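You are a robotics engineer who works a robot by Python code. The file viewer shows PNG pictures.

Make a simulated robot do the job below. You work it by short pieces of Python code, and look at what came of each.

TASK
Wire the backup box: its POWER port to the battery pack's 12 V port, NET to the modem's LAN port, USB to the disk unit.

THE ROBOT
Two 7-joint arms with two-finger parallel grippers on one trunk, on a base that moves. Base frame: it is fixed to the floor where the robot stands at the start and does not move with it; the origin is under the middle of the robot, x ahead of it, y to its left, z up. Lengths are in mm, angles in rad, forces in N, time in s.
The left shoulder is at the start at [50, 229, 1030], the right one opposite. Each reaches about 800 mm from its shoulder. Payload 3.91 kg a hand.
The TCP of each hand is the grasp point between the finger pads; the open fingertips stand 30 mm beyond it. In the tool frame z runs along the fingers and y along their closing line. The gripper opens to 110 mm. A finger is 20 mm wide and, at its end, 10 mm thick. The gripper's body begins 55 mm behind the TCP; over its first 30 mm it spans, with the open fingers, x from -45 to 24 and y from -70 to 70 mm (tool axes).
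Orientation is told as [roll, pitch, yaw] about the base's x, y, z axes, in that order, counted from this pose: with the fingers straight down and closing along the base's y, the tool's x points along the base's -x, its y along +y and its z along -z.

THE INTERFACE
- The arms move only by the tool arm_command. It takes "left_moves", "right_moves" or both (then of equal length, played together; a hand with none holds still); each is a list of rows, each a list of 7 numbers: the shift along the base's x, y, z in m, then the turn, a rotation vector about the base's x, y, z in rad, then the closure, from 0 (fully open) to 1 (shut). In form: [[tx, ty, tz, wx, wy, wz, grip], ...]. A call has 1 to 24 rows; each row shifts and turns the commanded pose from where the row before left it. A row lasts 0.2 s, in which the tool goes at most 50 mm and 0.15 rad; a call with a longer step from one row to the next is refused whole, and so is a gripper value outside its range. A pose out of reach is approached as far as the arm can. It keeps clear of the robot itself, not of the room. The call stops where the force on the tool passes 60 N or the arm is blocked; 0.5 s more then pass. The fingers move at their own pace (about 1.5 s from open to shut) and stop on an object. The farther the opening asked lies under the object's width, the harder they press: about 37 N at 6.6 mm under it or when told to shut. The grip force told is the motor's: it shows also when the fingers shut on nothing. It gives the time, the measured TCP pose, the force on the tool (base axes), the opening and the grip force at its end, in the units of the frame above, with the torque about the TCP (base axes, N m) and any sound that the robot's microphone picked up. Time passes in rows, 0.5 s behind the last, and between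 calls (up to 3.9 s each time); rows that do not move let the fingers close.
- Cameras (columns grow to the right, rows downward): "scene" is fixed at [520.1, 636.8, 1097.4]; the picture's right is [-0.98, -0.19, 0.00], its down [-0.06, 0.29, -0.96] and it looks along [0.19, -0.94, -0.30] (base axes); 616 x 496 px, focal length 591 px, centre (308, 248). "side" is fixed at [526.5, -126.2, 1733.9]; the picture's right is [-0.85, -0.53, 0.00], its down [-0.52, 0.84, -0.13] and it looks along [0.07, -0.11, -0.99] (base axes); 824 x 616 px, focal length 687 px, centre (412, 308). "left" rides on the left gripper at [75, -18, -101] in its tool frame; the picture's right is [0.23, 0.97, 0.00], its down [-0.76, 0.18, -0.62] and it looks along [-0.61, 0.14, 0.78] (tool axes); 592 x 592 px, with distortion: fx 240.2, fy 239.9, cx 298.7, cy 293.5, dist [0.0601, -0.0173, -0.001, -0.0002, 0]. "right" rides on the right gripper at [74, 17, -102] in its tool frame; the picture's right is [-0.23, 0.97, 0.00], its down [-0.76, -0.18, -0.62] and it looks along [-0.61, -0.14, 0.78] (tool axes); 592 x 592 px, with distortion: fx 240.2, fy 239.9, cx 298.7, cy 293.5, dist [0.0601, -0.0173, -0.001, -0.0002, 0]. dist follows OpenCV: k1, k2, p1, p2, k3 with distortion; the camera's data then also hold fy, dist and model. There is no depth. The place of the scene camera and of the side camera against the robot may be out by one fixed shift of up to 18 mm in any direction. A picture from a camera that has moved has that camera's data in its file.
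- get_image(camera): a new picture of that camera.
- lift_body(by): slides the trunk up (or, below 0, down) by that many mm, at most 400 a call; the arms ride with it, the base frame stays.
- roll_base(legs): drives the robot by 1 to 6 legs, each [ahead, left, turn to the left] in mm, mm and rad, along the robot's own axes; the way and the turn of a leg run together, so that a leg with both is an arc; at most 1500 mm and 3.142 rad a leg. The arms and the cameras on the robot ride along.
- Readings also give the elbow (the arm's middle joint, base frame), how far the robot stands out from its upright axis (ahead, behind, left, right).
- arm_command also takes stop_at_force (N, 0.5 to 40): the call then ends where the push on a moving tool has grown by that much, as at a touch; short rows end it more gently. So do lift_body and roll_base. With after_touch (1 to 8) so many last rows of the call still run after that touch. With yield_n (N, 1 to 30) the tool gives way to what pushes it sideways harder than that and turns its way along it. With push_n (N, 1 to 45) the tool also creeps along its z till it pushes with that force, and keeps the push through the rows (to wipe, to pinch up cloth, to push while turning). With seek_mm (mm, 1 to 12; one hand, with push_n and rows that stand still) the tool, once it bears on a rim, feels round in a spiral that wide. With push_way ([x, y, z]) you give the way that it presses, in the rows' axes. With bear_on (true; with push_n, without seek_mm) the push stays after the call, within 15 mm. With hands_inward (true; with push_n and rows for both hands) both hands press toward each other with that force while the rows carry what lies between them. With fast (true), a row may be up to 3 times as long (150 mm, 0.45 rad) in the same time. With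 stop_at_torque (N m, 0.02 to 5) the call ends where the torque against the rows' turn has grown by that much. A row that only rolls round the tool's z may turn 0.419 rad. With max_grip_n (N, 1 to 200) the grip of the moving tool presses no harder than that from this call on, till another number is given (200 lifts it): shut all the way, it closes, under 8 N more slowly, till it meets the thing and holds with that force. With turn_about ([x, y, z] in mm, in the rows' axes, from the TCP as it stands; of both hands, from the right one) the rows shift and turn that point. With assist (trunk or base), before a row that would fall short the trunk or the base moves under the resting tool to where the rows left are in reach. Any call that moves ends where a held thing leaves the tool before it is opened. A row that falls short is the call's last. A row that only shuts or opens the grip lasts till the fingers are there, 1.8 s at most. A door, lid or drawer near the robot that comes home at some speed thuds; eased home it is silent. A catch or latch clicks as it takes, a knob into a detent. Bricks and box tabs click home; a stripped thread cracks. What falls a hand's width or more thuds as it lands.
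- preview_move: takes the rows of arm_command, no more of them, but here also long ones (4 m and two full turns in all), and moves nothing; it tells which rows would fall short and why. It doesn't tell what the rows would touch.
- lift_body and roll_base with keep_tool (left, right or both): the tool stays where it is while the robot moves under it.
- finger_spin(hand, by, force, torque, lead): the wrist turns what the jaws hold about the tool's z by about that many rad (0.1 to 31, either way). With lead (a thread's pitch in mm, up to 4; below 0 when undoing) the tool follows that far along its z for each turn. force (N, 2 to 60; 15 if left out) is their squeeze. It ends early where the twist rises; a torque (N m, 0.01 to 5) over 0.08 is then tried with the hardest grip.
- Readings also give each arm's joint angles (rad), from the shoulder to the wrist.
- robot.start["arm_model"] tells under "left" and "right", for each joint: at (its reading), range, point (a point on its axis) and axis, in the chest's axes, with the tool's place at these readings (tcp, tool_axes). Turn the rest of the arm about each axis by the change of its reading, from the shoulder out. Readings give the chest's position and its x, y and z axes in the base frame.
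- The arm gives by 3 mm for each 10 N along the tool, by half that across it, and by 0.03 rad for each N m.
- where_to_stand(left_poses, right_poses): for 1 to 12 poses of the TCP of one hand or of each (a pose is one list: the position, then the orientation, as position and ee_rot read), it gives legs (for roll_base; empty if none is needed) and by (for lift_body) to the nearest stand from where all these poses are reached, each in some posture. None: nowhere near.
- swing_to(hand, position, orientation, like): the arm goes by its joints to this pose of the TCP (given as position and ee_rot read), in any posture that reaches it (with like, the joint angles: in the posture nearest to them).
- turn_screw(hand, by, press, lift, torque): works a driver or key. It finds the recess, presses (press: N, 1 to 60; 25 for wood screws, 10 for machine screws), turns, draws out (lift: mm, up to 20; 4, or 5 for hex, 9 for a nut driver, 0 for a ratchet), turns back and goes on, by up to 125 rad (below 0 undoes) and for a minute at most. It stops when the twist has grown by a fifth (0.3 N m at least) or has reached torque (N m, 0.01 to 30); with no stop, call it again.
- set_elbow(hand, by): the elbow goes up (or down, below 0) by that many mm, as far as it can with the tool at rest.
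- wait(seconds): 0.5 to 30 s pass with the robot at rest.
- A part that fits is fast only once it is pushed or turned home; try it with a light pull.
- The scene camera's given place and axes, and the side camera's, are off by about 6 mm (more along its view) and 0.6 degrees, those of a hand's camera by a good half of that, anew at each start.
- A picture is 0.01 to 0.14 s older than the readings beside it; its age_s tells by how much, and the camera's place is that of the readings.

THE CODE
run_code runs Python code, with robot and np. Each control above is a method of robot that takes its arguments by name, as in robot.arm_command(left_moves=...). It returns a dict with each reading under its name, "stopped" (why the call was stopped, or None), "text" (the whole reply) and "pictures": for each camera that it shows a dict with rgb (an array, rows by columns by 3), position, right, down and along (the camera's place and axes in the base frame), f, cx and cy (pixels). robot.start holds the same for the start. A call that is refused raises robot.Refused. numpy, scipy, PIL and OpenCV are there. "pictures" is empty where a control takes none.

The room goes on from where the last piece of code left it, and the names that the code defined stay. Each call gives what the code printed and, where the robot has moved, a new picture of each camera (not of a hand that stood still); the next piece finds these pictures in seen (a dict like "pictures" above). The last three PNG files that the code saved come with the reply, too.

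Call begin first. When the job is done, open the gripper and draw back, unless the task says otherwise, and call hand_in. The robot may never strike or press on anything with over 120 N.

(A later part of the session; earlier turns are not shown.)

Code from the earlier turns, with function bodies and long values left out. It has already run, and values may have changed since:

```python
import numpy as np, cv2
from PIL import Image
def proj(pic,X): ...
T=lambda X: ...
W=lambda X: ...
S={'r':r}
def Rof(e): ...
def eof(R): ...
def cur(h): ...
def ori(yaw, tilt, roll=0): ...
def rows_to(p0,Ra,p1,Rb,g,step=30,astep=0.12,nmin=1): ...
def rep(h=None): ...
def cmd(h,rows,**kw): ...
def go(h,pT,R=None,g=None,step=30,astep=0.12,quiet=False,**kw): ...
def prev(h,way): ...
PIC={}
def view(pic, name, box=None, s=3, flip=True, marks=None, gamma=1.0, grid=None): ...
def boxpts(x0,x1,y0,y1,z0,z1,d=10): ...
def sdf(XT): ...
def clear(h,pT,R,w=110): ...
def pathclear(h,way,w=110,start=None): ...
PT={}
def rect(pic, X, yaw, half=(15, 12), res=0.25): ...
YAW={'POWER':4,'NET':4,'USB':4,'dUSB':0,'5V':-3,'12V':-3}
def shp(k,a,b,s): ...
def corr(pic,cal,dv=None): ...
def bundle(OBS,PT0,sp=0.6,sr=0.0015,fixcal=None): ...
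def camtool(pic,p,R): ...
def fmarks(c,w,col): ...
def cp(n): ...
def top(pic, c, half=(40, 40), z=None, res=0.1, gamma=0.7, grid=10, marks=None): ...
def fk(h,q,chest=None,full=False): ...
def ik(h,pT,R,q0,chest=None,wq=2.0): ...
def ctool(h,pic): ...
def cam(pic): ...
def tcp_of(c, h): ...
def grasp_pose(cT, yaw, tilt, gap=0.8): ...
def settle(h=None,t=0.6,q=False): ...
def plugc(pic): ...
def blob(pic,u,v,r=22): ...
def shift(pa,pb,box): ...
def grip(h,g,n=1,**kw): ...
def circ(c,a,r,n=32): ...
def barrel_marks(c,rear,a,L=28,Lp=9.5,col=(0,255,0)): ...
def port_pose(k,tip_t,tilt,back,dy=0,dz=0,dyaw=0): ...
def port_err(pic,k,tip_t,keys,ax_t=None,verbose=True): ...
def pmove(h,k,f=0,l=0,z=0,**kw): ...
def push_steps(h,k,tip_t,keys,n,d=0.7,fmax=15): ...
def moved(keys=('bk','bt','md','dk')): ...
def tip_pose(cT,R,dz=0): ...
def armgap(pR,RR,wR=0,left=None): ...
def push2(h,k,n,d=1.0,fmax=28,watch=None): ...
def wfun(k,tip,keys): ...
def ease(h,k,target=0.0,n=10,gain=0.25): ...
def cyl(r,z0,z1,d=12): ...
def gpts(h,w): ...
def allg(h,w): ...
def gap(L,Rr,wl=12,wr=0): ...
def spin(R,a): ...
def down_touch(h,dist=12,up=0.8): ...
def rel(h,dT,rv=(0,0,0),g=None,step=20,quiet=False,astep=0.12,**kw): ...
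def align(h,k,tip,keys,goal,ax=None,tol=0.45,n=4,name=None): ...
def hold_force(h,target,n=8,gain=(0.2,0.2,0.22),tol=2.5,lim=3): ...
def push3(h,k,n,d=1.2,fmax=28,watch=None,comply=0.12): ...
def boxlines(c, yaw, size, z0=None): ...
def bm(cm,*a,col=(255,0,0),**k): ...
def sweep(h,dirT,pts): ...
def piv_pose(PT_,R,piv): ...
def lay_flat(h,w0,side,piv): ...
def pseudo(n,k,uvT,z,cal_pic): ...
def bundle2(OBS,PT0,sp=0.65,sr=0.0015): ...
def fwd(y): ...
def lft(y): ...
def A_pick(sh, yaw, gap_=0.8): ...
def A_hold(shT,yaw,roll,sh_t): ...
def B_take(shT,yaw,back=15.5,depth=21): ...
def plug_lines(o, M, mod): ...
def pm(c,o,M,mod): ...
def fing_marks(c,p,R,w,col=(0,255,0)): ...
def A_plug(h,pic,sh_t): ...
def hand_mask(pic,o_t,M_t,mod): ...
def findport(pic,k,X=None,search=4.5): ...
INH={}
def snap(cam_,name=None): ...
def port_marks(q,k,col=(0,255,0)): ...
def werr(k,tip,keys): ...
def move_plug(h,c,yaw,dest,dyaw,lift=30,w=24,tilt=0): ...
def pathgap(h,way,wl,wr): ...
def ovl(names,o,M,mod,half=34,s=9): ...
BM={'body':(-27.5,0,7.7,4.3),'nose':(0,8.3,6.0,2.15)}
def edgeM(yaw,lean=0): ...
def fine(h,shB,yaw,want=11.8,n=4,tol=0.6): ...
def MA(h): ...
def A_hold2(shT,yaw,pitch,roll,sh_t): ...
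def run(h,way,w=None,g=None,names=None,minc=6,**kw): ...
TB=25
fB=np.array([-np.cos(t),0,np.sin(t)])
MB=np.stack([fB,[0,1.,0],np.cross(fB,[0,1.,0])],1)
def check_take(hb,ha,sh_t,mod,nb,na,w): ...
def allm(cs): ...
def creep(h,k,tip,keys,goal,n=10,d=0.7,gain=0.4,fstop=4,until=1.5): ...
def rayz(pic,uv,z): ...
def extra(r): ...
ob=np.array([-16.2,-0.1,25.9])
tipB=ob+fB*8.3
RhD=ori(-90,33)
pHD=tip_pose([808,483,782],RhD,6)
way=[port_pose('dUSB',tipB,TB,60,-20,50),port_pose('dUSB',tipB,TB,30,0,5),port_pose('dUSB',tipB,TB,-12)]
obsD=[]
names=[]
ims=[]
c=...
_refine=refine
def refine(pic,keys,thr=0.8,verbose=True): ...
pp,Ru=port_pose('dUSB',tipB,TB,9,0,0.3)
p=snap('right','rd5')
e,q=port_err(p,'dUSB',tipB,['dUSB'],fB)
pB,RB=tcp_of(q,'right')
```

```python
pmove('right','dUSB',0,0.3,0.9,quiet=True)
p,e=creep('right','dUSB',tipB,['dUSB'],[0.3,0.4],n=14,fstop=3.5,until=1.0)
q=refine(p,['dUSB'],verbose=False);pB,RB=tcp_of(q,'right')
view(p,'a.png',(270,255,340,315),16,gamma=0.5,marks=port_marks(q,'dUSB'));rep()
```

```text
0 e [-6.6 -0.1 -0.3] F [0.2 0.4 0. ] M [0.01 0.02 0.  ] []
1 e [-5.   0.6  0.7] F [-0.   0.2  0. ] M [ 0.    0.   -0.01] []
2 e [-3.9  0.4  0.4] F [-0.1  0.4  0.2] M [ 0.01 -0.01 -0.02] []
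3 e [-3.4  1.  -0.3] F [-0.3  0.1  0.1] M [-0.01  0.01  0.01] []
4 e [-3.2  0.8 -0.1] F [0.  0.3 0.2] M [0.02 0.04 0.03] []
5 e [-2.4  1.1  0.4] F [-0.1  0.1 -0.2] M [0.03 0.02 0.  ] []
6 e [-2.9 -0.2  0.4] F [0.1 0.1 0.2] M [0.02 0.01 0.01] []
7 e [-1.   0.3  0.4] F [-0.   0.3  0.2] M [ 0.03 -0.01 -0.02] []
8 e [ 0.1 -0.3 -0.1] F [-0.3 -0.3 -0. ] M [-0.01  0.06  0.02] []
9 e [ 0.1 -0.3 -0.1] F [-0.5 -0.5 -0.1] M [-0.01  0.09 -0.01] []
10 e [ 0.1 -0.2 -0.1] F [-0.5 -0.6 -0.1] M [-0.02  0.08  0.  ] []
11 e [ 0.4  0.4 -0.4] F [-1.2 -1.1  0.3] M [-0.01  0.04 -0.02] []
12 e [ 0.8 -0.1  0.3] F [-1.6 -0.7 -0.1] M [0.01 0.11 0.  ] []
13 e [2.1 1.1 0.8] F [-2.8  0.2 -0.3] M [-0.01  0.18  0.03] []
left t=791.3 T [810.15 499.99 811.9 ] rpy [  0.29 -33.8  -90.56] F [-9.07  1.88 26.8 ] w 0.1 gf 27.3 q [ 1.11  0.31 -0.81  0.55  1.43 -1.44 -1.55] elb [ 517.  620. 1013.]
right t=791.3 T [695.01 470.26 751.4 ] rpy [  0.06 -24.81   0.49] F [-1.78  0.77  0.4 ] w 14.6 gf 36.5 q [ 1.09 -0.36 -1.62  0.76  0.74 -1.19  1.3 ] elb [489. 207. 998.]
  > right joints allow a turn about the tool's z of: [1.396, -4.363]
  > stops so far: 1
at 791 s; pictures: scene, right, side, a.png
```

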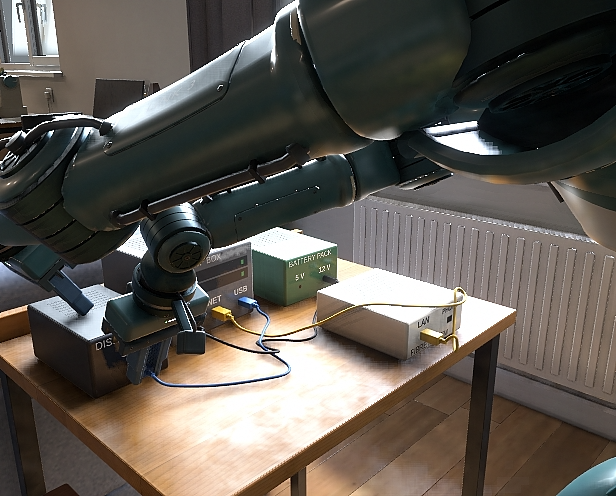

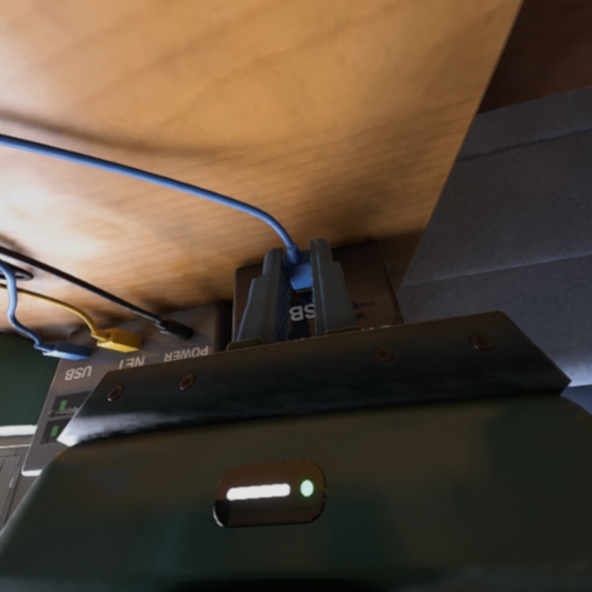

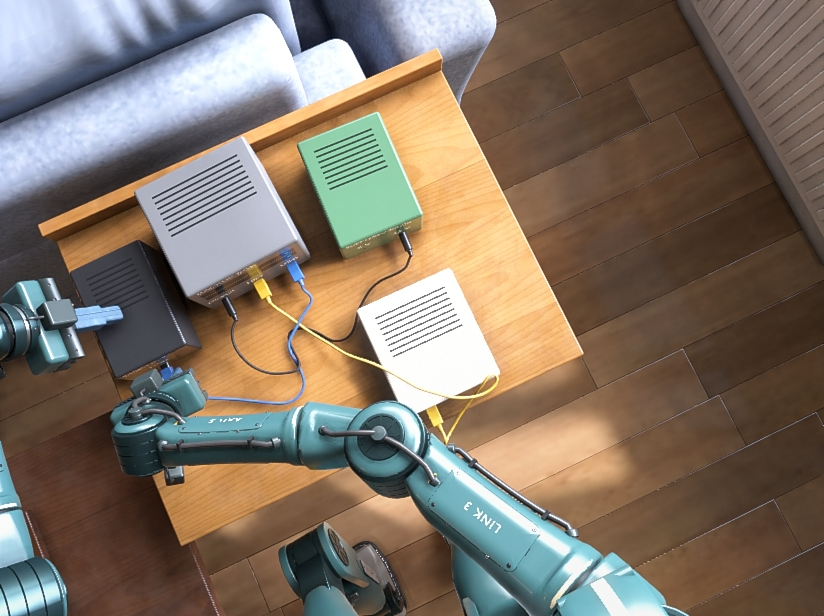

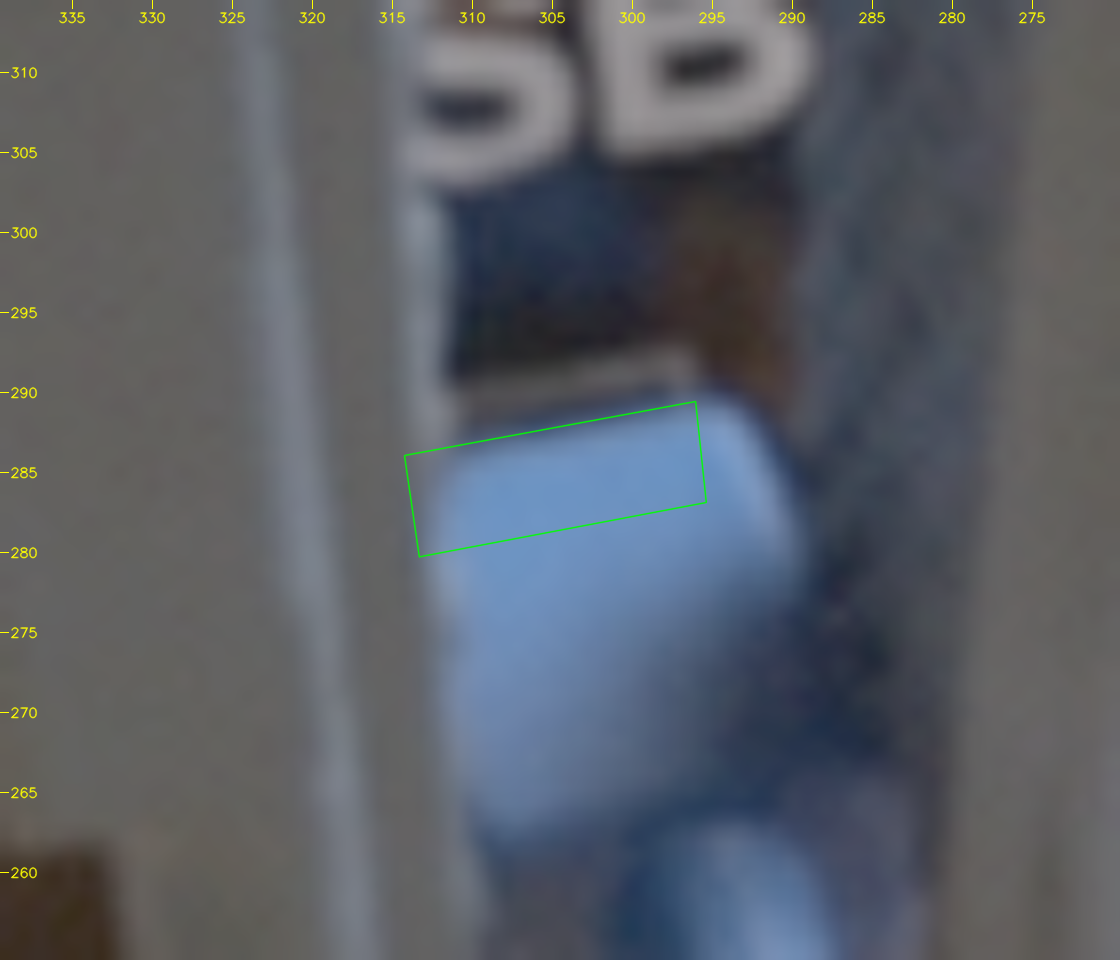

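```python
def wD(p):
    pt_,R=tcp_of(cam(p),'right');d=T(pt_+R@tipB-PT['dUSB']);return d.round(1),T(S['r']['right_ft_torque']).round(2),np.round(S['r']['right_joint angles'][1],2)
p=push3('right','dUSB',13,1.0,20,wD,comply=0.15)
view(p,'a.png',(250,230,370,330),9,gamma=0.5);rep()
```

```text
0 F [-4.4 -1.  -0.6] Fo [-8.9  2.2 27.9] along -31.4 [] (array([2.5, 0.5, 1. ]), array([-0.03,  0.08, -0.06]), np.float64(-0.36))
1 F [-2.9 -0.2 -0.7] Fo [-8.5  2.3 27.2] along -32.4 [] (array([1.4, 0.7, 0.8]), array([-0.01,  0.21, -0.01]), np.float64(-0.36))
2 F [-5.9 -1.7  0.1] Fo [-8.6  2.2 27. ] along -30.7 [] (array([3.1, 0.9, 1. ]), array([-0.03,  0.2 , -0.07]), np.float64(-0.37))
3 F [-6.9 -1.7  1.2] Fo [-8.6  2.1 27.2] along -30.5 [] (array([3.3, 0.9, 0.9]), array([-0.05,  0.21, -0.02]), np.float64(-0.37))
4 F [-9.5 -2.7 -0.7] Fo [-7.9  2.5 27. ] along -29.3 [] (array([4.4, 0.2, 0.8]), array([-0.06,  0.25, -0.09]), np.float64(-0.38))
5 F [-9.9 -2.9 -0.5] Fo [-6.9  2.9 26.4] along -28.9 [] (array([4.9, 0.2, 0.7]), array([-0.03,  0.2 , -0.06]), np.float64(-0.38))
6 F [-12.4  -4.4   0. ] Fo [-7.   3.1 26.2] along -29.0 [] (array([ 4.8, -0.2,  1.9]), array([-0.07,  0.18, -0.13]), np.float64(-0.38))
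7 F [-9.9 -4.1  0.5] Fo [-7.7  2.1 26.4] along -27.2 [] (array([6.6, 0.4, 0.3]), array([-0.06,  0.2 , -0.07]), np.float64(-0.38))
8 F [-9.2 -0.5  0.2] Fo [-7.2  2.  27.8] along -26.3 [] (array([ 7.4,  1. , -0.1]), array([-0.02,  0.24, -0.07]), np.float64(-0.38))
9 F [-9.1 -0.9 -0.2] Fo [-8.2  2.2 27. ] along -26.3 ['heard: snap'] (array([7.4, 1.5, 0.3]), array([-0.02,  0.26, -0.02]), np.float64(-0.38))
10 F [-9.3 -2.   0. ] Fo [-8.   1.8 27.6] along -25.3 [] (array([8.5, 0.1, 0.3]), array([-0.06,  0.2 , -0.04]), np.float64(-0.39))
11 F [-8.6  0.  -0.6] Fo [-6.6  2.3 26.4] along -25.5 [] (array([8.3, 0.2, 0.4]), array([-0.03,  0.2 , -0.01]), np.float64(-0.38))
12 F [-11.   -2.4   0. ] Fo [-8.6  2.8 26.4] along -24.9 [] (array([8.8, 1. , 0.1]), array([-0.09,  0.22, -0.06]), np.float64(-0.39))
left t=803.0 T [810.29 499.96 811.9 ] rpy [  0.52 -33.69 -90.61] F [-8.58  2.78 26.4 ] w 0.1 gf 26.9 q [ 1.11  0.31 -0.81  0.54  1.43 -1.44 -1.55] elb [ 516.  624. 1010.]
right t=803.0 T [702.17 470.13 749.8 ] rpy [  0.11 -24.35   0.54] F [-10.95  -2.48   0.  ] w 14.6 gf 37.0 q [ 1.09 -0.39 -1.61  0.68  0.76 -1.16  1.25] elb [ 487.  216. 1001.]
  > right joints allow a turn about the tool's z of: [0.349, -4.189]
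  > stops so far: 1
at 803 s; pictures: scene, right, side, a.png
```

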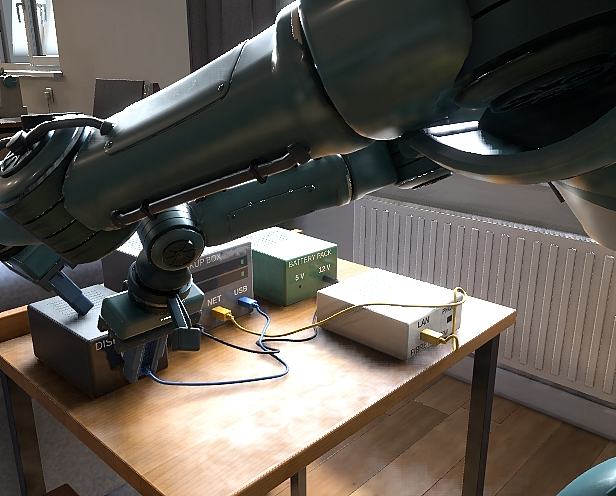

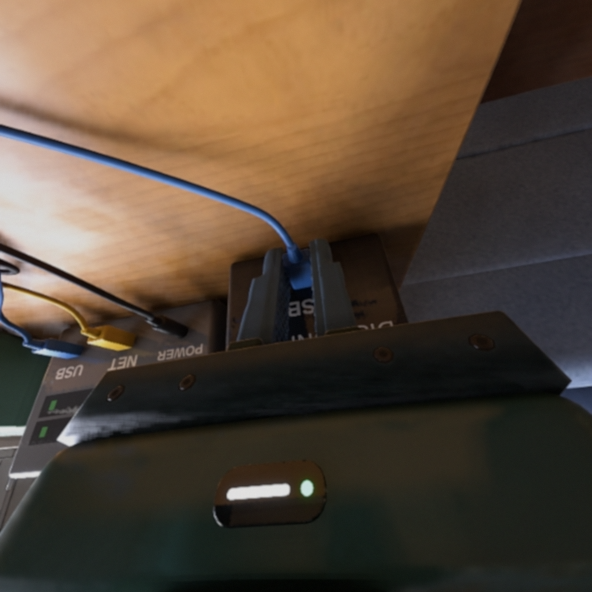

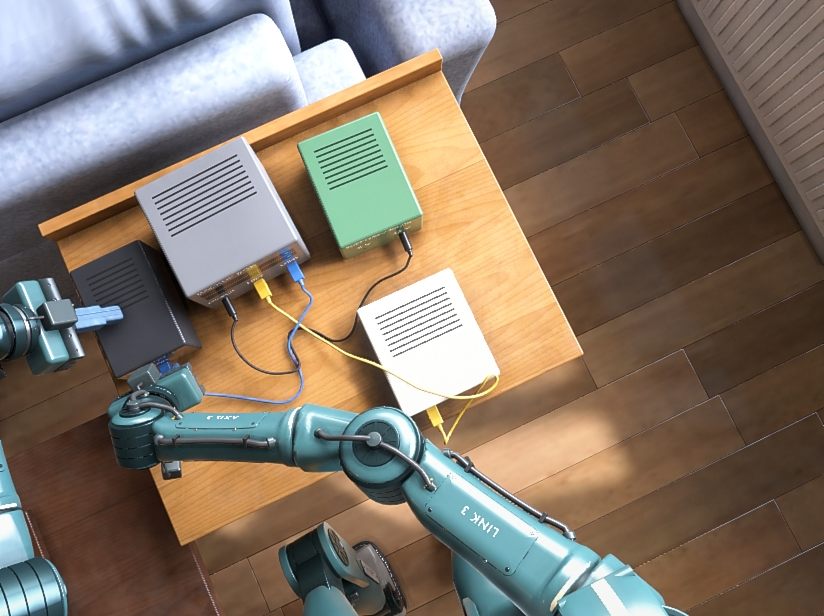

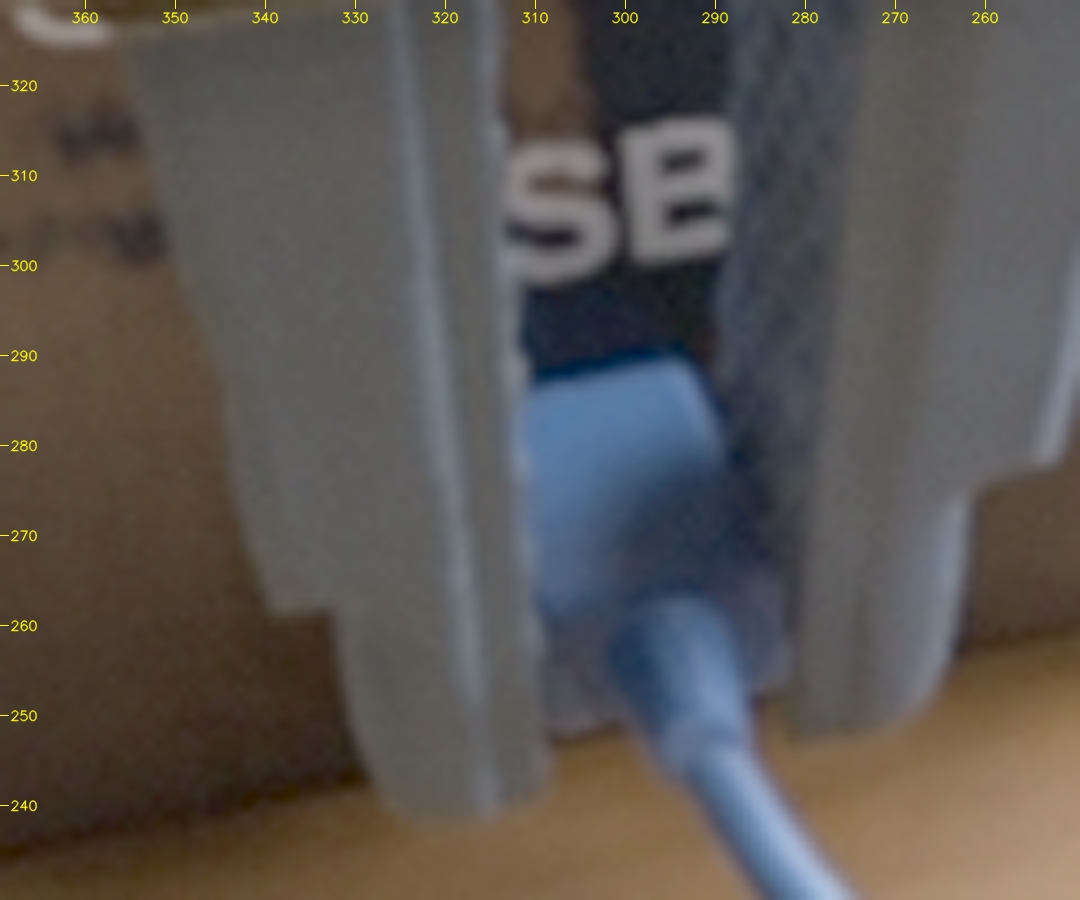

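```python
p=push3('right','dUSB',4,0.8,15,wD,comply=0.15)
ease('right','dUSB',0,n=6);print(wD(snap('right')))
ease('right','dUSB',3.5,n=4,gain=0.2);print(wD(snap('right')))
ease('right','dUSB',-7,n=6,gain=0.2);print(wD(snap('right')))
ease('right','dUSB',-1,n=4,gain=0.2);print(wD(snap('right','rd_seated')));rep()
```

```text
0 F [-14.5  -3.7   0.6] Fo [-8.5  2.8 28.5] along -24.8 [] (array([ 8.9,  0.3, -0.3]), array([-0.06,  0.23, -0.11]), np.float64(-0.39))
1 F [-17.1  -2.9   0.8] Fo [-8.7  2.7 27.4] along -24.8 [] (array([ 8.9,  0.3, -0.4]), array([-0.07,  0.25, -0.09]), np.float64(-0.39))
  ease [-9.59  0.35 -0.1 ] []
  ease [-2.58  3.46  0.  ] []
  ease [-3.94  1.46 -0.6 ] []
  ease [-1.96  3.02 -0.4 ] []
  ease [-0.21  3.03  0.2 ] []
  ease [0.8  0.61 0.  ] []
(array([9. , 0.1, 0.3]), array([0.03, 0.09, 0.01]), np.float64(-0.38))
  ease [ 1.6  -0.31  0.  ] []
  ease [ 3.26 -0.35 -0.2 ] []
(array([9.3, 1.1, 0.4]), array([0.03, 0.03, 0.  ]), np.float64(-0.38))
  ease [-2.05 -1.25  0.  ] []
  ease [-6.25 -3.   -1.  ] []
  ease [-6.23 -3.81 -0.2 ] []
  ease [-8.18 -1.96  0.2 ] []
(array([8.6, 1. , 0.2]), array([-0.02,  0.24, -0.05]), np.float64(-0.39))
  ease [-4.78  1.3   0.1 ] []
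  ease [-1.29  1.91  0.9 ] []
(array([8.8, 0.6, 0.6]), array([0.04, 0.19, 0.07]), np.float64(-0.38))
left t=817.4 T [810.08 501.24 813.1 ] rpy [  0.29 -33.69 -90.5 ] F [-8.2   1.24 27.7 ] w 0.1 gf 26.8 q [ 1.11  0.31 -0.8   0.54  1.43 -1.44 -1.55] elb [ 515.  621. 1008.]
right t=817.4 T [702.27 469.96 749.7 ] rpy [  0.29 -24.69   0.6 ] F [-1.3  1.9  0.9] w 14.6 gf 36.6 q [ 1.09 -0.38 -1.6   0.7   0.74 -1.17  1.26] elb [489. 214. 999.]
  > right joints allow a turn about the tool's z of: [1.222, -4.363]
  > stops so far: 1
at 817 s; pictures: scene, side
```

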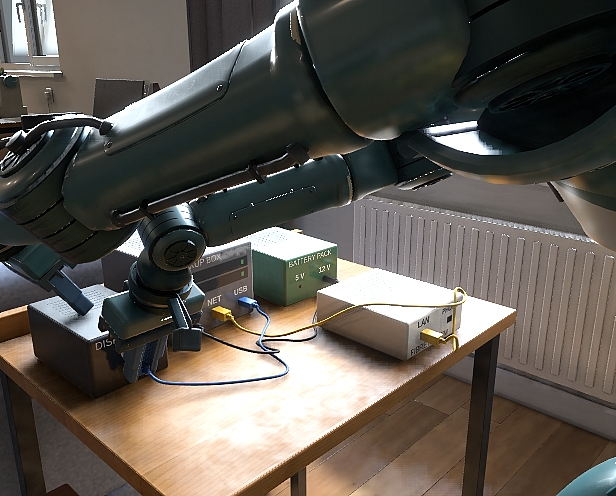

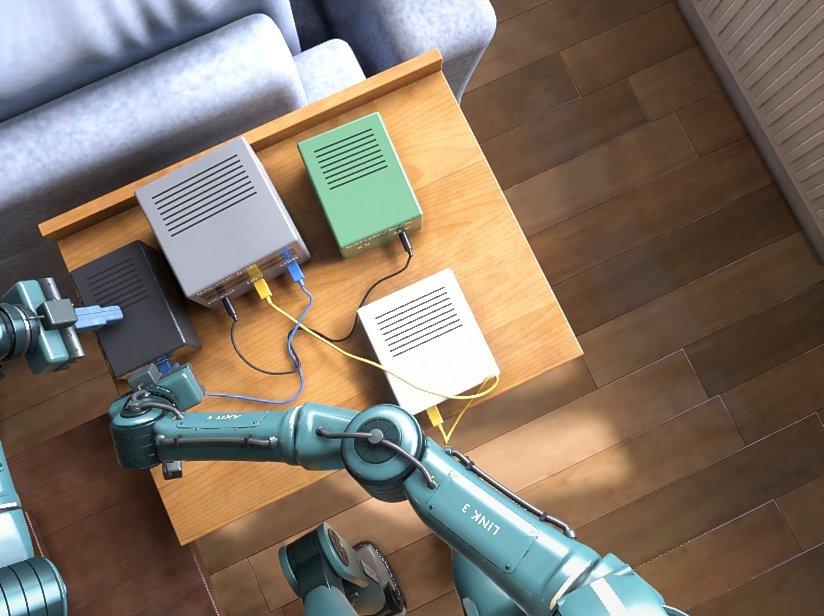

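```python
grip('right',1-28/110);INH.pop('right',None)
rel('right',[-8,0,18],step=6,quiet=True);settle(q=True);snap('right','rds1')
rel('right',[-25,0,25],step=12,quiet=True);settle(q=True);snap('right','rds2')
rel('left',[-2,0,45],step=5)
rel('right',[-25,-40,35],step=15);settle(q=True);snap('right','rds3')
a=view(PIC['rds1'],None,(190,180,410,340),3,gamma=0.5);b=view(PIC['rds2'],None,(190,180,410,340),3,gamma=0.5)
Image.fromarray(np.hstack([a,b])).save('a.png')
```

```text
right t=818.2 T [704.17 469.38 751.8 ] rpy [ -0.11 -25.27   0.32] F [ 0.43 -0.32 -0.6 ] w 28.0 gf 0.0 q [ 1.09 -0.38 -1.61  0.7   0.73 -1.17  1.27] elb [ 487.  216. 1001.]
  > right joints allow a turn about the tool's z of: [1.222, -4.363]
  > stops so far: 1
left t=823.7 T [807.18 500.02 841.1 ] rpy [  0.23 -33.   -89.98] F [ 0.14 -0.03  0.  ] w 0.1 gf 26.6 q [ 1.09  0.38 -0.79  0.73  1.42 -1.49 -1.42] elb [ 507.  639. 1007.]
  > left joints allow a turn about the tool's z of: [1.571, -4.363]
  > stops so far: 1
right t=825.7 T [644.07 429.11 828.2 ] rpy [ -0.06 -25.15   0.09] F [-0.07 -0.64 -0.7 ] w 28.0 gf 0.1 q [ 1.19 -0.1  -1.57  1.39  0.76 -1.51  1.51] elb [ 523.  132. 1019.]
  > right joints allow a turn about the tool's z of: [2.094, -4.712]
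  > stops so far: 1
at 826 s; pictures: scene, right, left, side, a.png
```

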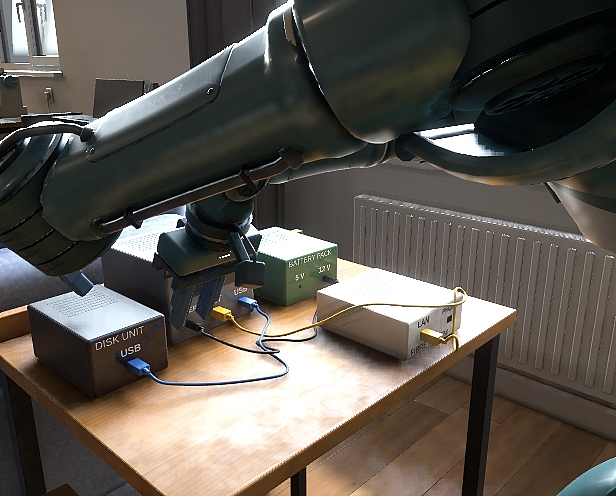

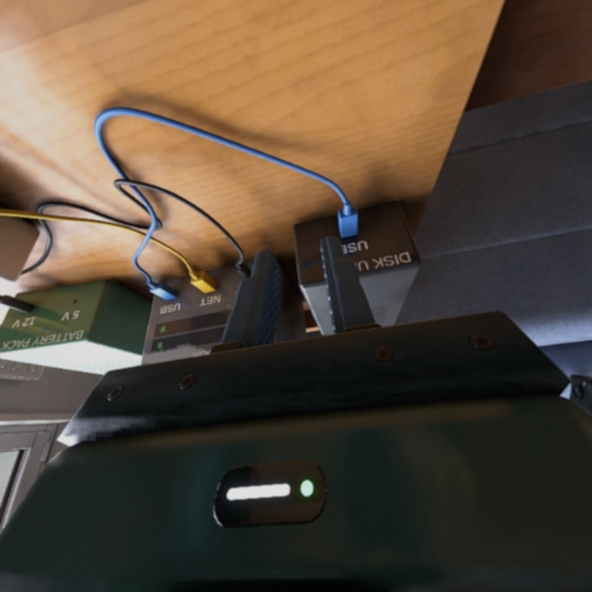

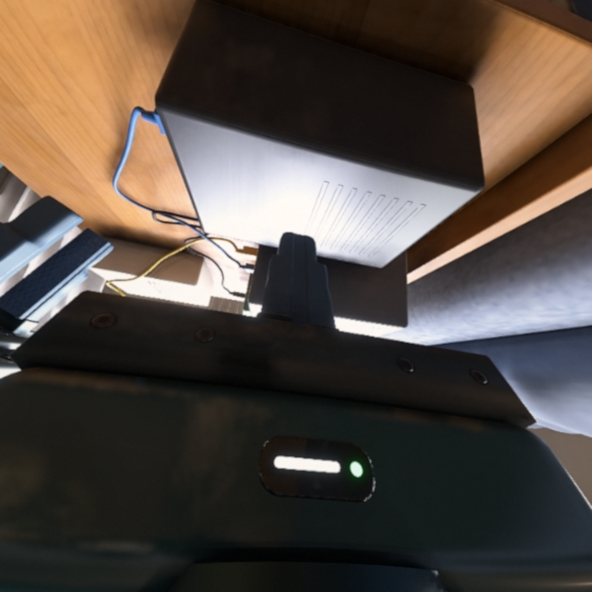

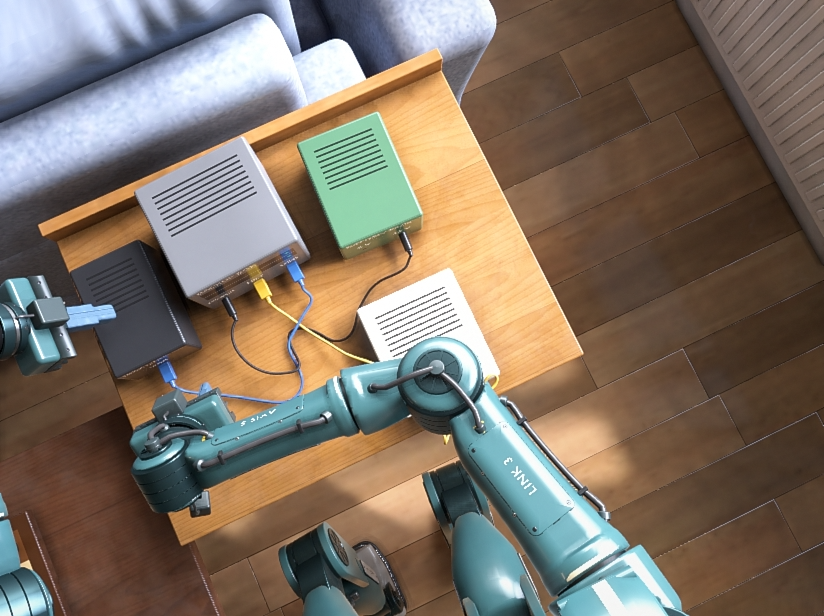

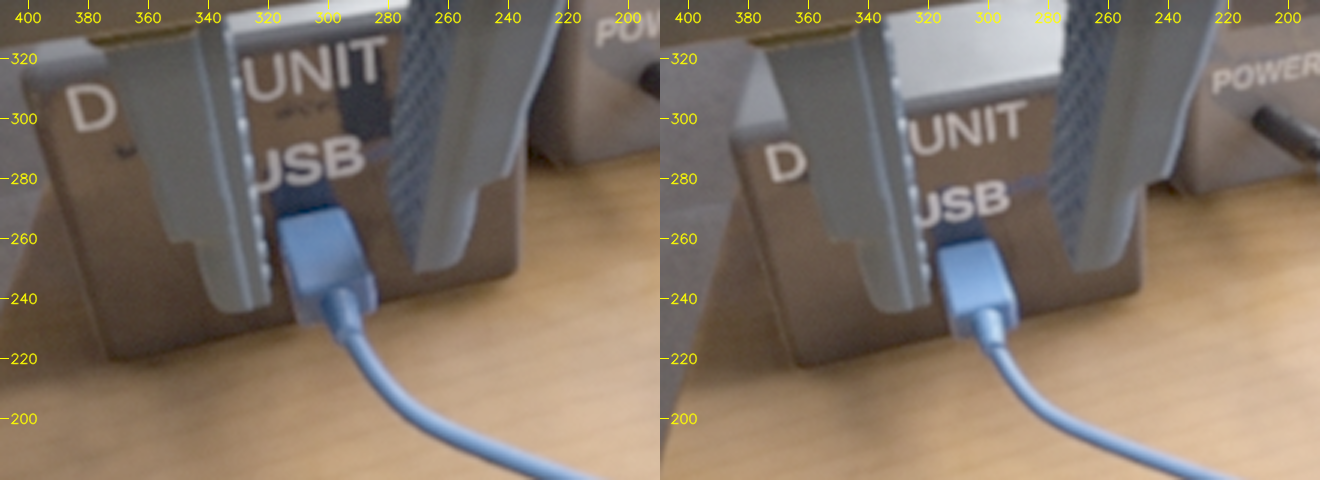

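```python
way=[([780,520,900],RhD),([660,560,930],ori(-40,20)),([560,560,960],ori(0,15))]
if pathgap('left',way,0,28)>25: run('left',way[:2])
way=[([690,325,830],ori(0,8)),([715,320,815],ori(0,5))]
if pathgap('right',way,0,60)>25 and run('right',way,g=1-60/110,w=60): settle(q=True);snap('right','rv1')
way=[([690,200,860],ori(0,5)),([715,75,835],ori(0,0))]
if run('right',way,w=60): settle(q=True);snap('right','rv2')
ims=[]
for n,k in (('rv1','POWER'),('rv1','NET'),('rv1','USB'),('rv2','12V')):
    uv=proj(cam(PIC[n]),PT[k]);x0,y0=int(uv[0])-35,int(uv[1])-50
    ims.append(view(PIC[n],None,(x0,y0,x0+70,y0+80),5,gamma=0.5))
Image.fromarray(np.hstack(ims)).save('a.png')
```

```text
hand gap [92.5, 36.2, 9.4]
hand gap [86.8, 117.6]
[690 325 830] (45.2, 'fing', 'dk') end [(60.5, 'fing', 'dk'), (75.7, 'fing', 'bk')]
[715 320 815] (52.5, 'fing', 'bk') end [(52.5, 'fing', 'bk'), (57.1, 'fing', 'dk')]
every row is in reach
right t=828.2 T [714.46 319.68 814.5 ] rpy [-0.11 -5.16  0.32] F [-0.53 -0.1   0.3 ] w 59.9 gf 0.1 q [ 1.21  0.09 -1.41  1.16  1.11 -1.49  1.04] elb [ 527.   73. 1024.]
  > right joints allow a turn about the tool's z of: [2.443, -4.014]
  > stops so far: 1
[690 200 860] (53.1, 'fing', 'bk') end [(65.4, 'fing', 'md'), (68.4, 'fing', 'bt')]
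[715  75 835] (30.4, 'fing', 'bt') end [(30.4, 'fing', 'bt'), (53.6, 'fing', 'md')]
every row is in reach
right t=831.6 T [715.02  75.35 838.7 ] rpy [ 0.    0.17 -0.09] F [ 0.4  -0.46  0.8 ] w 59.9 gf 0.2 q [ 1.21  0.69 -1.32  1.42  1.3  -1.54  0.69] elb [ 473. -100. 1044.]
  > right joints allow a turn about the tool's z of: [2.269, -3.665]
  > stops so far: 1
at 832 s; pictures: scene, right, side, a.png
```

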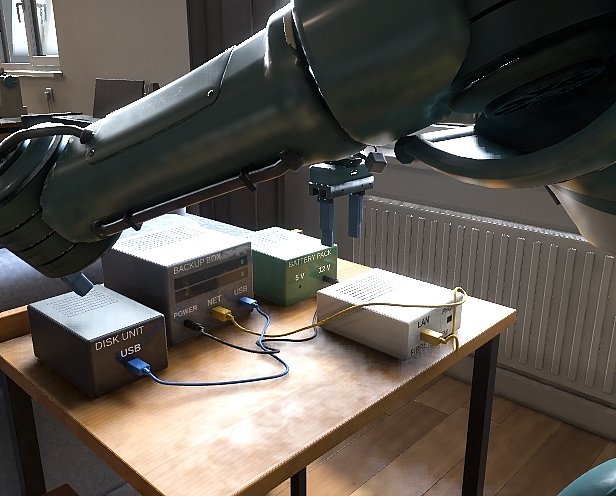

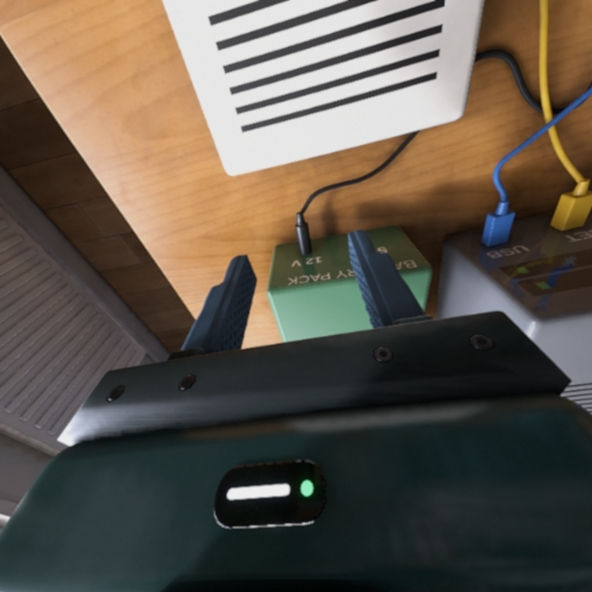

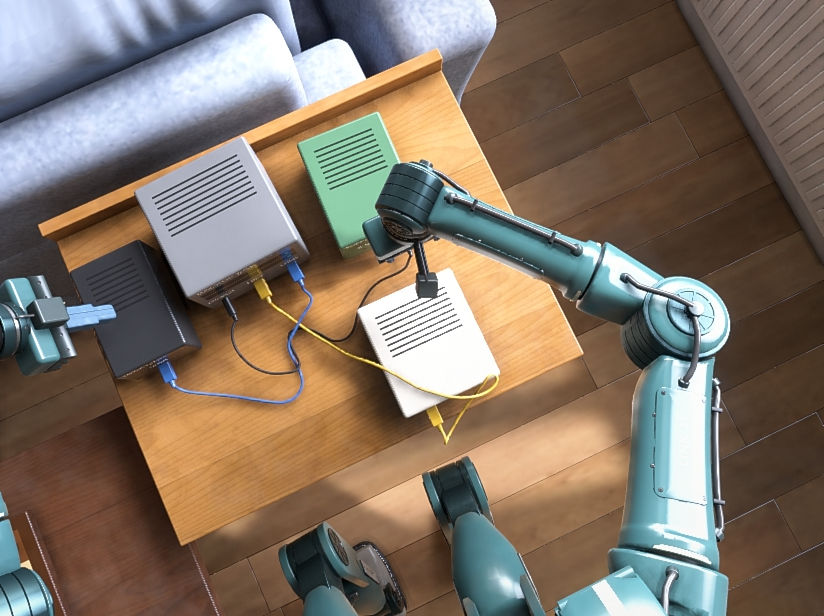

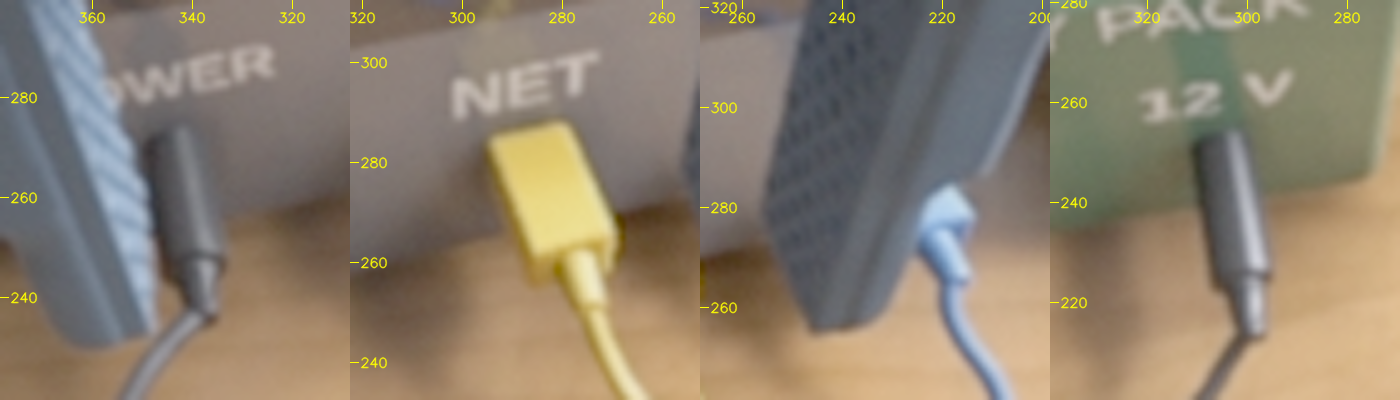

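```python
way=[([680,90,890],ori(0,5)),([500,150,850],ori(0,10))]
if run('right',way,w=60): settle(q=True);snap('right','rv3')
run('right',[([490,120,930],ori(0,20))],g=0.0,w=110)
way=[([780,520,900],RhD),([660,560,940],ori(-40,20)),([510,520,950],ori(0,20))]
if pathgap('left',way,110,110)>25: run('left',way[:1]);run('left',way[1:],g=0.0,w=110)
S['r']=robot.roll_base(legs=[[-120,-60,0]]);rep()
settle(t=3.0,q=True);moved()
uv=proj(cam(PIC['rv3']),PT['LAN']);x0,y0=int(uv[0])-50,int(uv[1])-60
a=view(PIC['rv3'],None,(x0,y0,x0+100,y0+100),6,gamma=0.7)
s=snap('scene');b=view(s,None,(20,200,520,420),2.73,gamma=0.8,flip=False) if False else None
Image.fromarray(a).save('a.png');view(s,'b.png',(20,200,500,430),3,gamma=0.8,flip=False);
```

```text
[680  90 890] (32.7, 'fing', 'bt') end [(92.5, 'fing', 'bt'), (94.3, 'fing', 'md')]
[500 150 850] (54.3, 'fing', 'md') end [(54.3, 'fing', 'md'), (99.0, 'body', 'table')]
every row is in reach
right t=834.9 T [501.16 150.2  851.4 ] rpy [ -0.17 -10.26  -0.09] F [ 0.11 -0.17  0.2 ] w 59.9 gf 0.1 q [ 1.06  0.88 -1.43  2.41  0.99 -1.62  1.48] elb [ 423. -150. 1024.]
  > right joints allow a turn about the tool's z of: [1.745, -4.887]
  > stops so far: 1
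[490 120 930] (54.2, 'fing', 'md') end [(99.0, 'body', 'table'), (99.0, 'cam', 'table')]
right hand would fall short: row 1 (row 1: joint 4 at its end (1 is at the shoulder); short by 48.0 mm and 0.105 rad; the last pose is in reach with the trunk moved by -150.0 mm; with assist the robot looks for a place from which the rows are in reach)
hand gap [338.8, 297.7, 227.9]
[780 520 900] (27.8, 'fing', 'dk') end [(87.4, 'fing', 'dk'), (99.0, 'body', 'table')]
every row is in reach
left t=836.6 T [776.52 519.65 900.  ] rpy [  0.29 -33.06 -89.98] F [-0.65 -0.29 -0.7 ] w 0.1 gf 27.1 q [ 1.06  0.54 -0.75  1.05  1.47 -1.59 -1.24] elb [ 488.  683. 1013.]
  > left joints allow a turn about the tool's z of: [1.745, -4.189]
  > stops so far: 1
[660 560 940] (87.4, 'fing', 'dk') end [(99.0, 'body', 'table'), (99.0, 'cam', 'table')]
[510 520 950] (99.0, 'body', 'table') end [(99.0, 'body', 'table'), (99.0, 'cam', 'table')]
left hand would fall short: row 2 (row 2: joint 4 at its end (1 is at the shoulder); short by 19.0 mm and 0.087 rad; the last pose is in reach with the trunk moved by -100.0 mm; with assist the robot looks for a place from which the rows are in reach)
left t=838.1 T [651.56 459.97 900.  ] rpy [  0.17 -33.06 -90.1 ] F [-0.22 -0.02 -0.4 ] w 0.1 gf 26.9 q [ 1.06  0.54 -0.75  1.05  1.47 -1.59 -1.24] elb [ 363.  630. 1013.]
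right t=838.1 T [377.86  91.07 850.2 ] rpy [ -0.23 -10.14  -0.2 ] F [-0.5   0.04 -0.4 ] w 59.9 gf 0.1 q [ 1.05  0.88 -1.44  2.4   0.98 -1.61  1.47] elb [ 298. -205. 1033.]
  > stops so far: 1
device shift mm (side view px axes) {'bk': array([-1.07, -1.74]), 'bt': array([-0.13, -0.07]), 'md': array([-0.24, -0.24]), 'dk': array([-0.06, -0.35])}
at 841 s; pictures: scene, right, left, side, a.png, b.png
```

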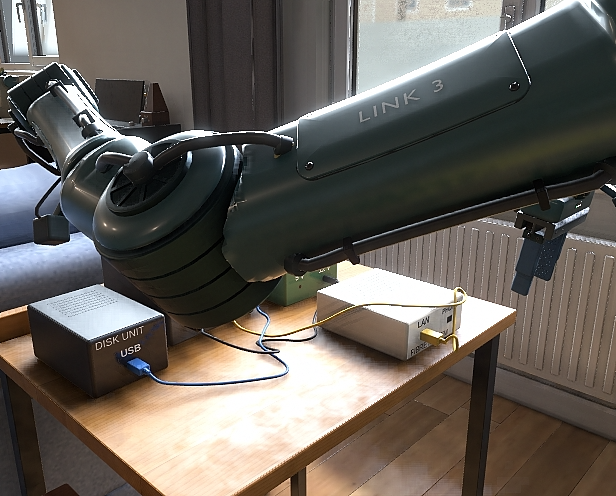

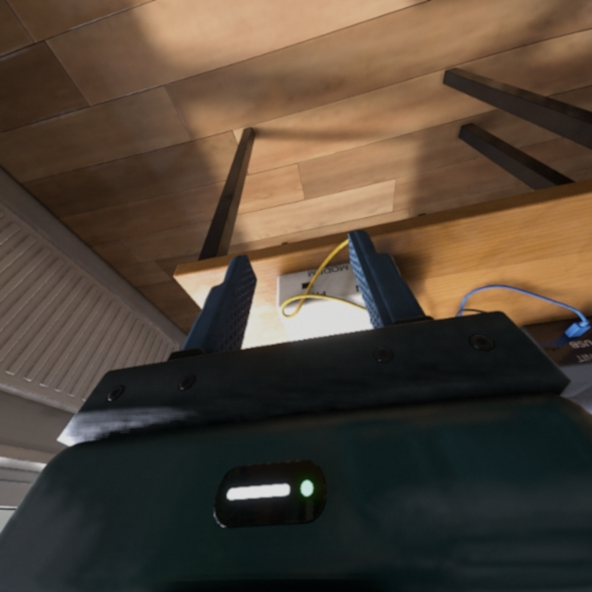

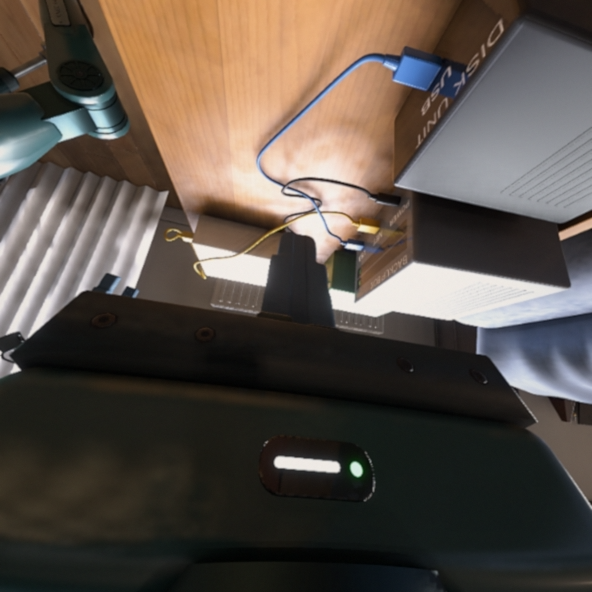

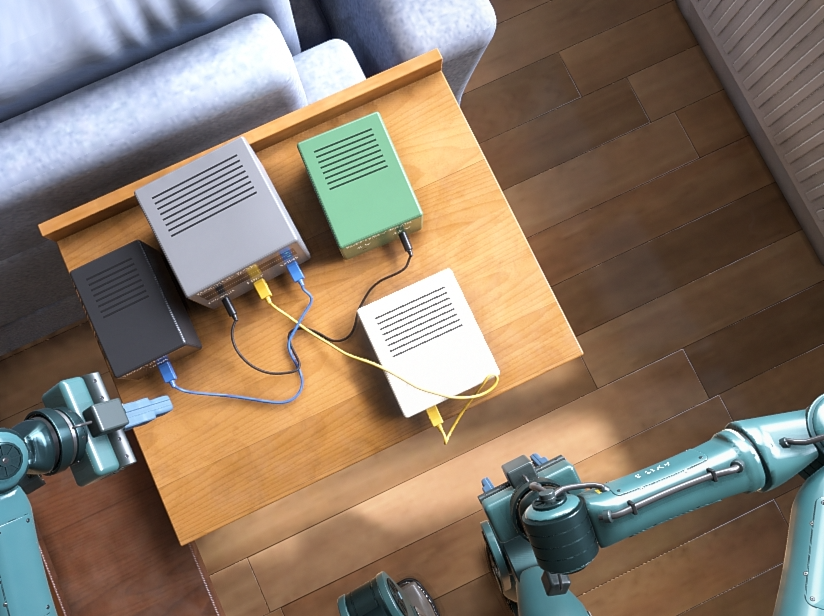

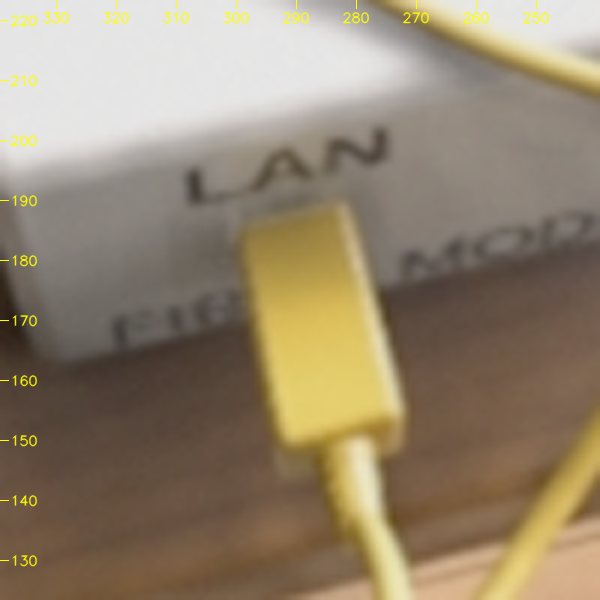

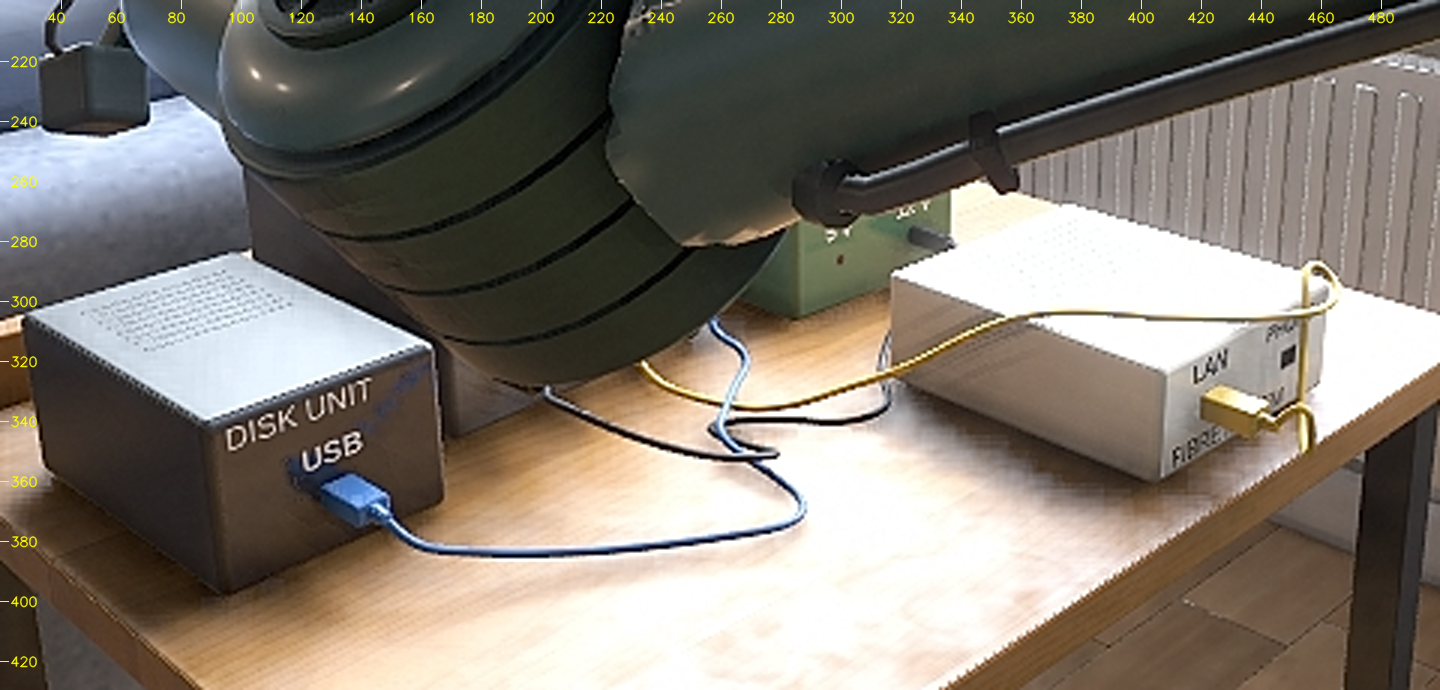

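```python
way=[([560,460,930],ori(-60,25)),([440,430,920],ori(-20,20))]
if pathgap('left',way,110,110)>25: run('left',way,w=110)
grip('left',0.0);grip('right',0.0)
settle(t=3.0);moved()
s=snap('scene');view(s,'a.png',(20,200,500,430),3,gamma=0.8,flip=False)
s2=snap('side');view(s2,'b.png',(60,100,540,460),3,gamma=0.8,flip=False);
```

```text
hand gap [276.3, 201.6]
[560 460 930] (88.2, 'fing', 'dk') end [(99.0, 'body', 'table'), (99.0, 'cam', 'table')]
[440 430 920] (99.0, 'body', 'table') end [(99.0, 'body', 'table'), (99.0, 'cam', 'table')]
every row is in reach
left t=844.5 T [440.44 429.1  920.5 ] rpy [ -0.11 -20.28 -19.97] F [ 0.63 -0.43 -0.2 ] w 0.1 gf 27.0 q [ 0.7   0.84 -0.74  2.37  0.97 -1.77  0.79] elb [271. 707. 978.]
  > left joints allow a turn about the tool's z of: [4.014, -2.269]
  > stops so far: 1
left t=846.0 T [440.83 429.23 920.7 ] rpy [ -0.46 -19.94 -19.8 ] F [-0.36  0.01 -0.2 ] w 110.2 gf 0.1 q [ 0.7   0.84 -0.74  2.36  0.98 -1.77  0.79] elb [271. 707. 978.]
  > left joints allow a turn about the tool's z of: [4.014, -2.269]
  > stops so far: 1
right t=847.0 T [377.55  91.   850.2 ] rpy [ -0.23 -10.14  -0.2 ] F [-0.33 -0.79  0.5 ] w 110.3 gf 0.0 q [ 1.05  0.88 -1.44  2.4   0.98 -1.61  1.47] elb [ 293. -205. 1030.]
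  > right joints allow a turn about the tool's z of: [1.92, -4.887]
  > stops so far: 1
left t=850.0 T [440.83 429.23 920.7 ] rpy [ -0.4  -19.94 -19.74] F [-0.16  0.25 -0.2 ] w 110.2 gf 0.0 q [ 0.7   0.84 -0.74  2.36  0.98 -1.77  0.79] elb [271. 707. 978.]
right t=850.0 T [377.55  91.   850.2 ] rpy [ -0.23 -10.14  -0.2 ] F [-0.67  0.88  0.3 ] w 110.3 gf 0.1 q [ 1.05  0.88 -1.44  2.4   0.98 -1.61  1.47] elb [ 293. -205. 1030.]
  > stops so far: 1
device shift mm (side view px axes) {'bk': array([-1.08, -1.73]), 'bt': array([-0.13, -0.08]), 'md': array([-0.28, -0.19]), 'dk': array([-0.09, -0.37])}
at 850 s; pictures: scene, right, left, side, a.png, b.png
```

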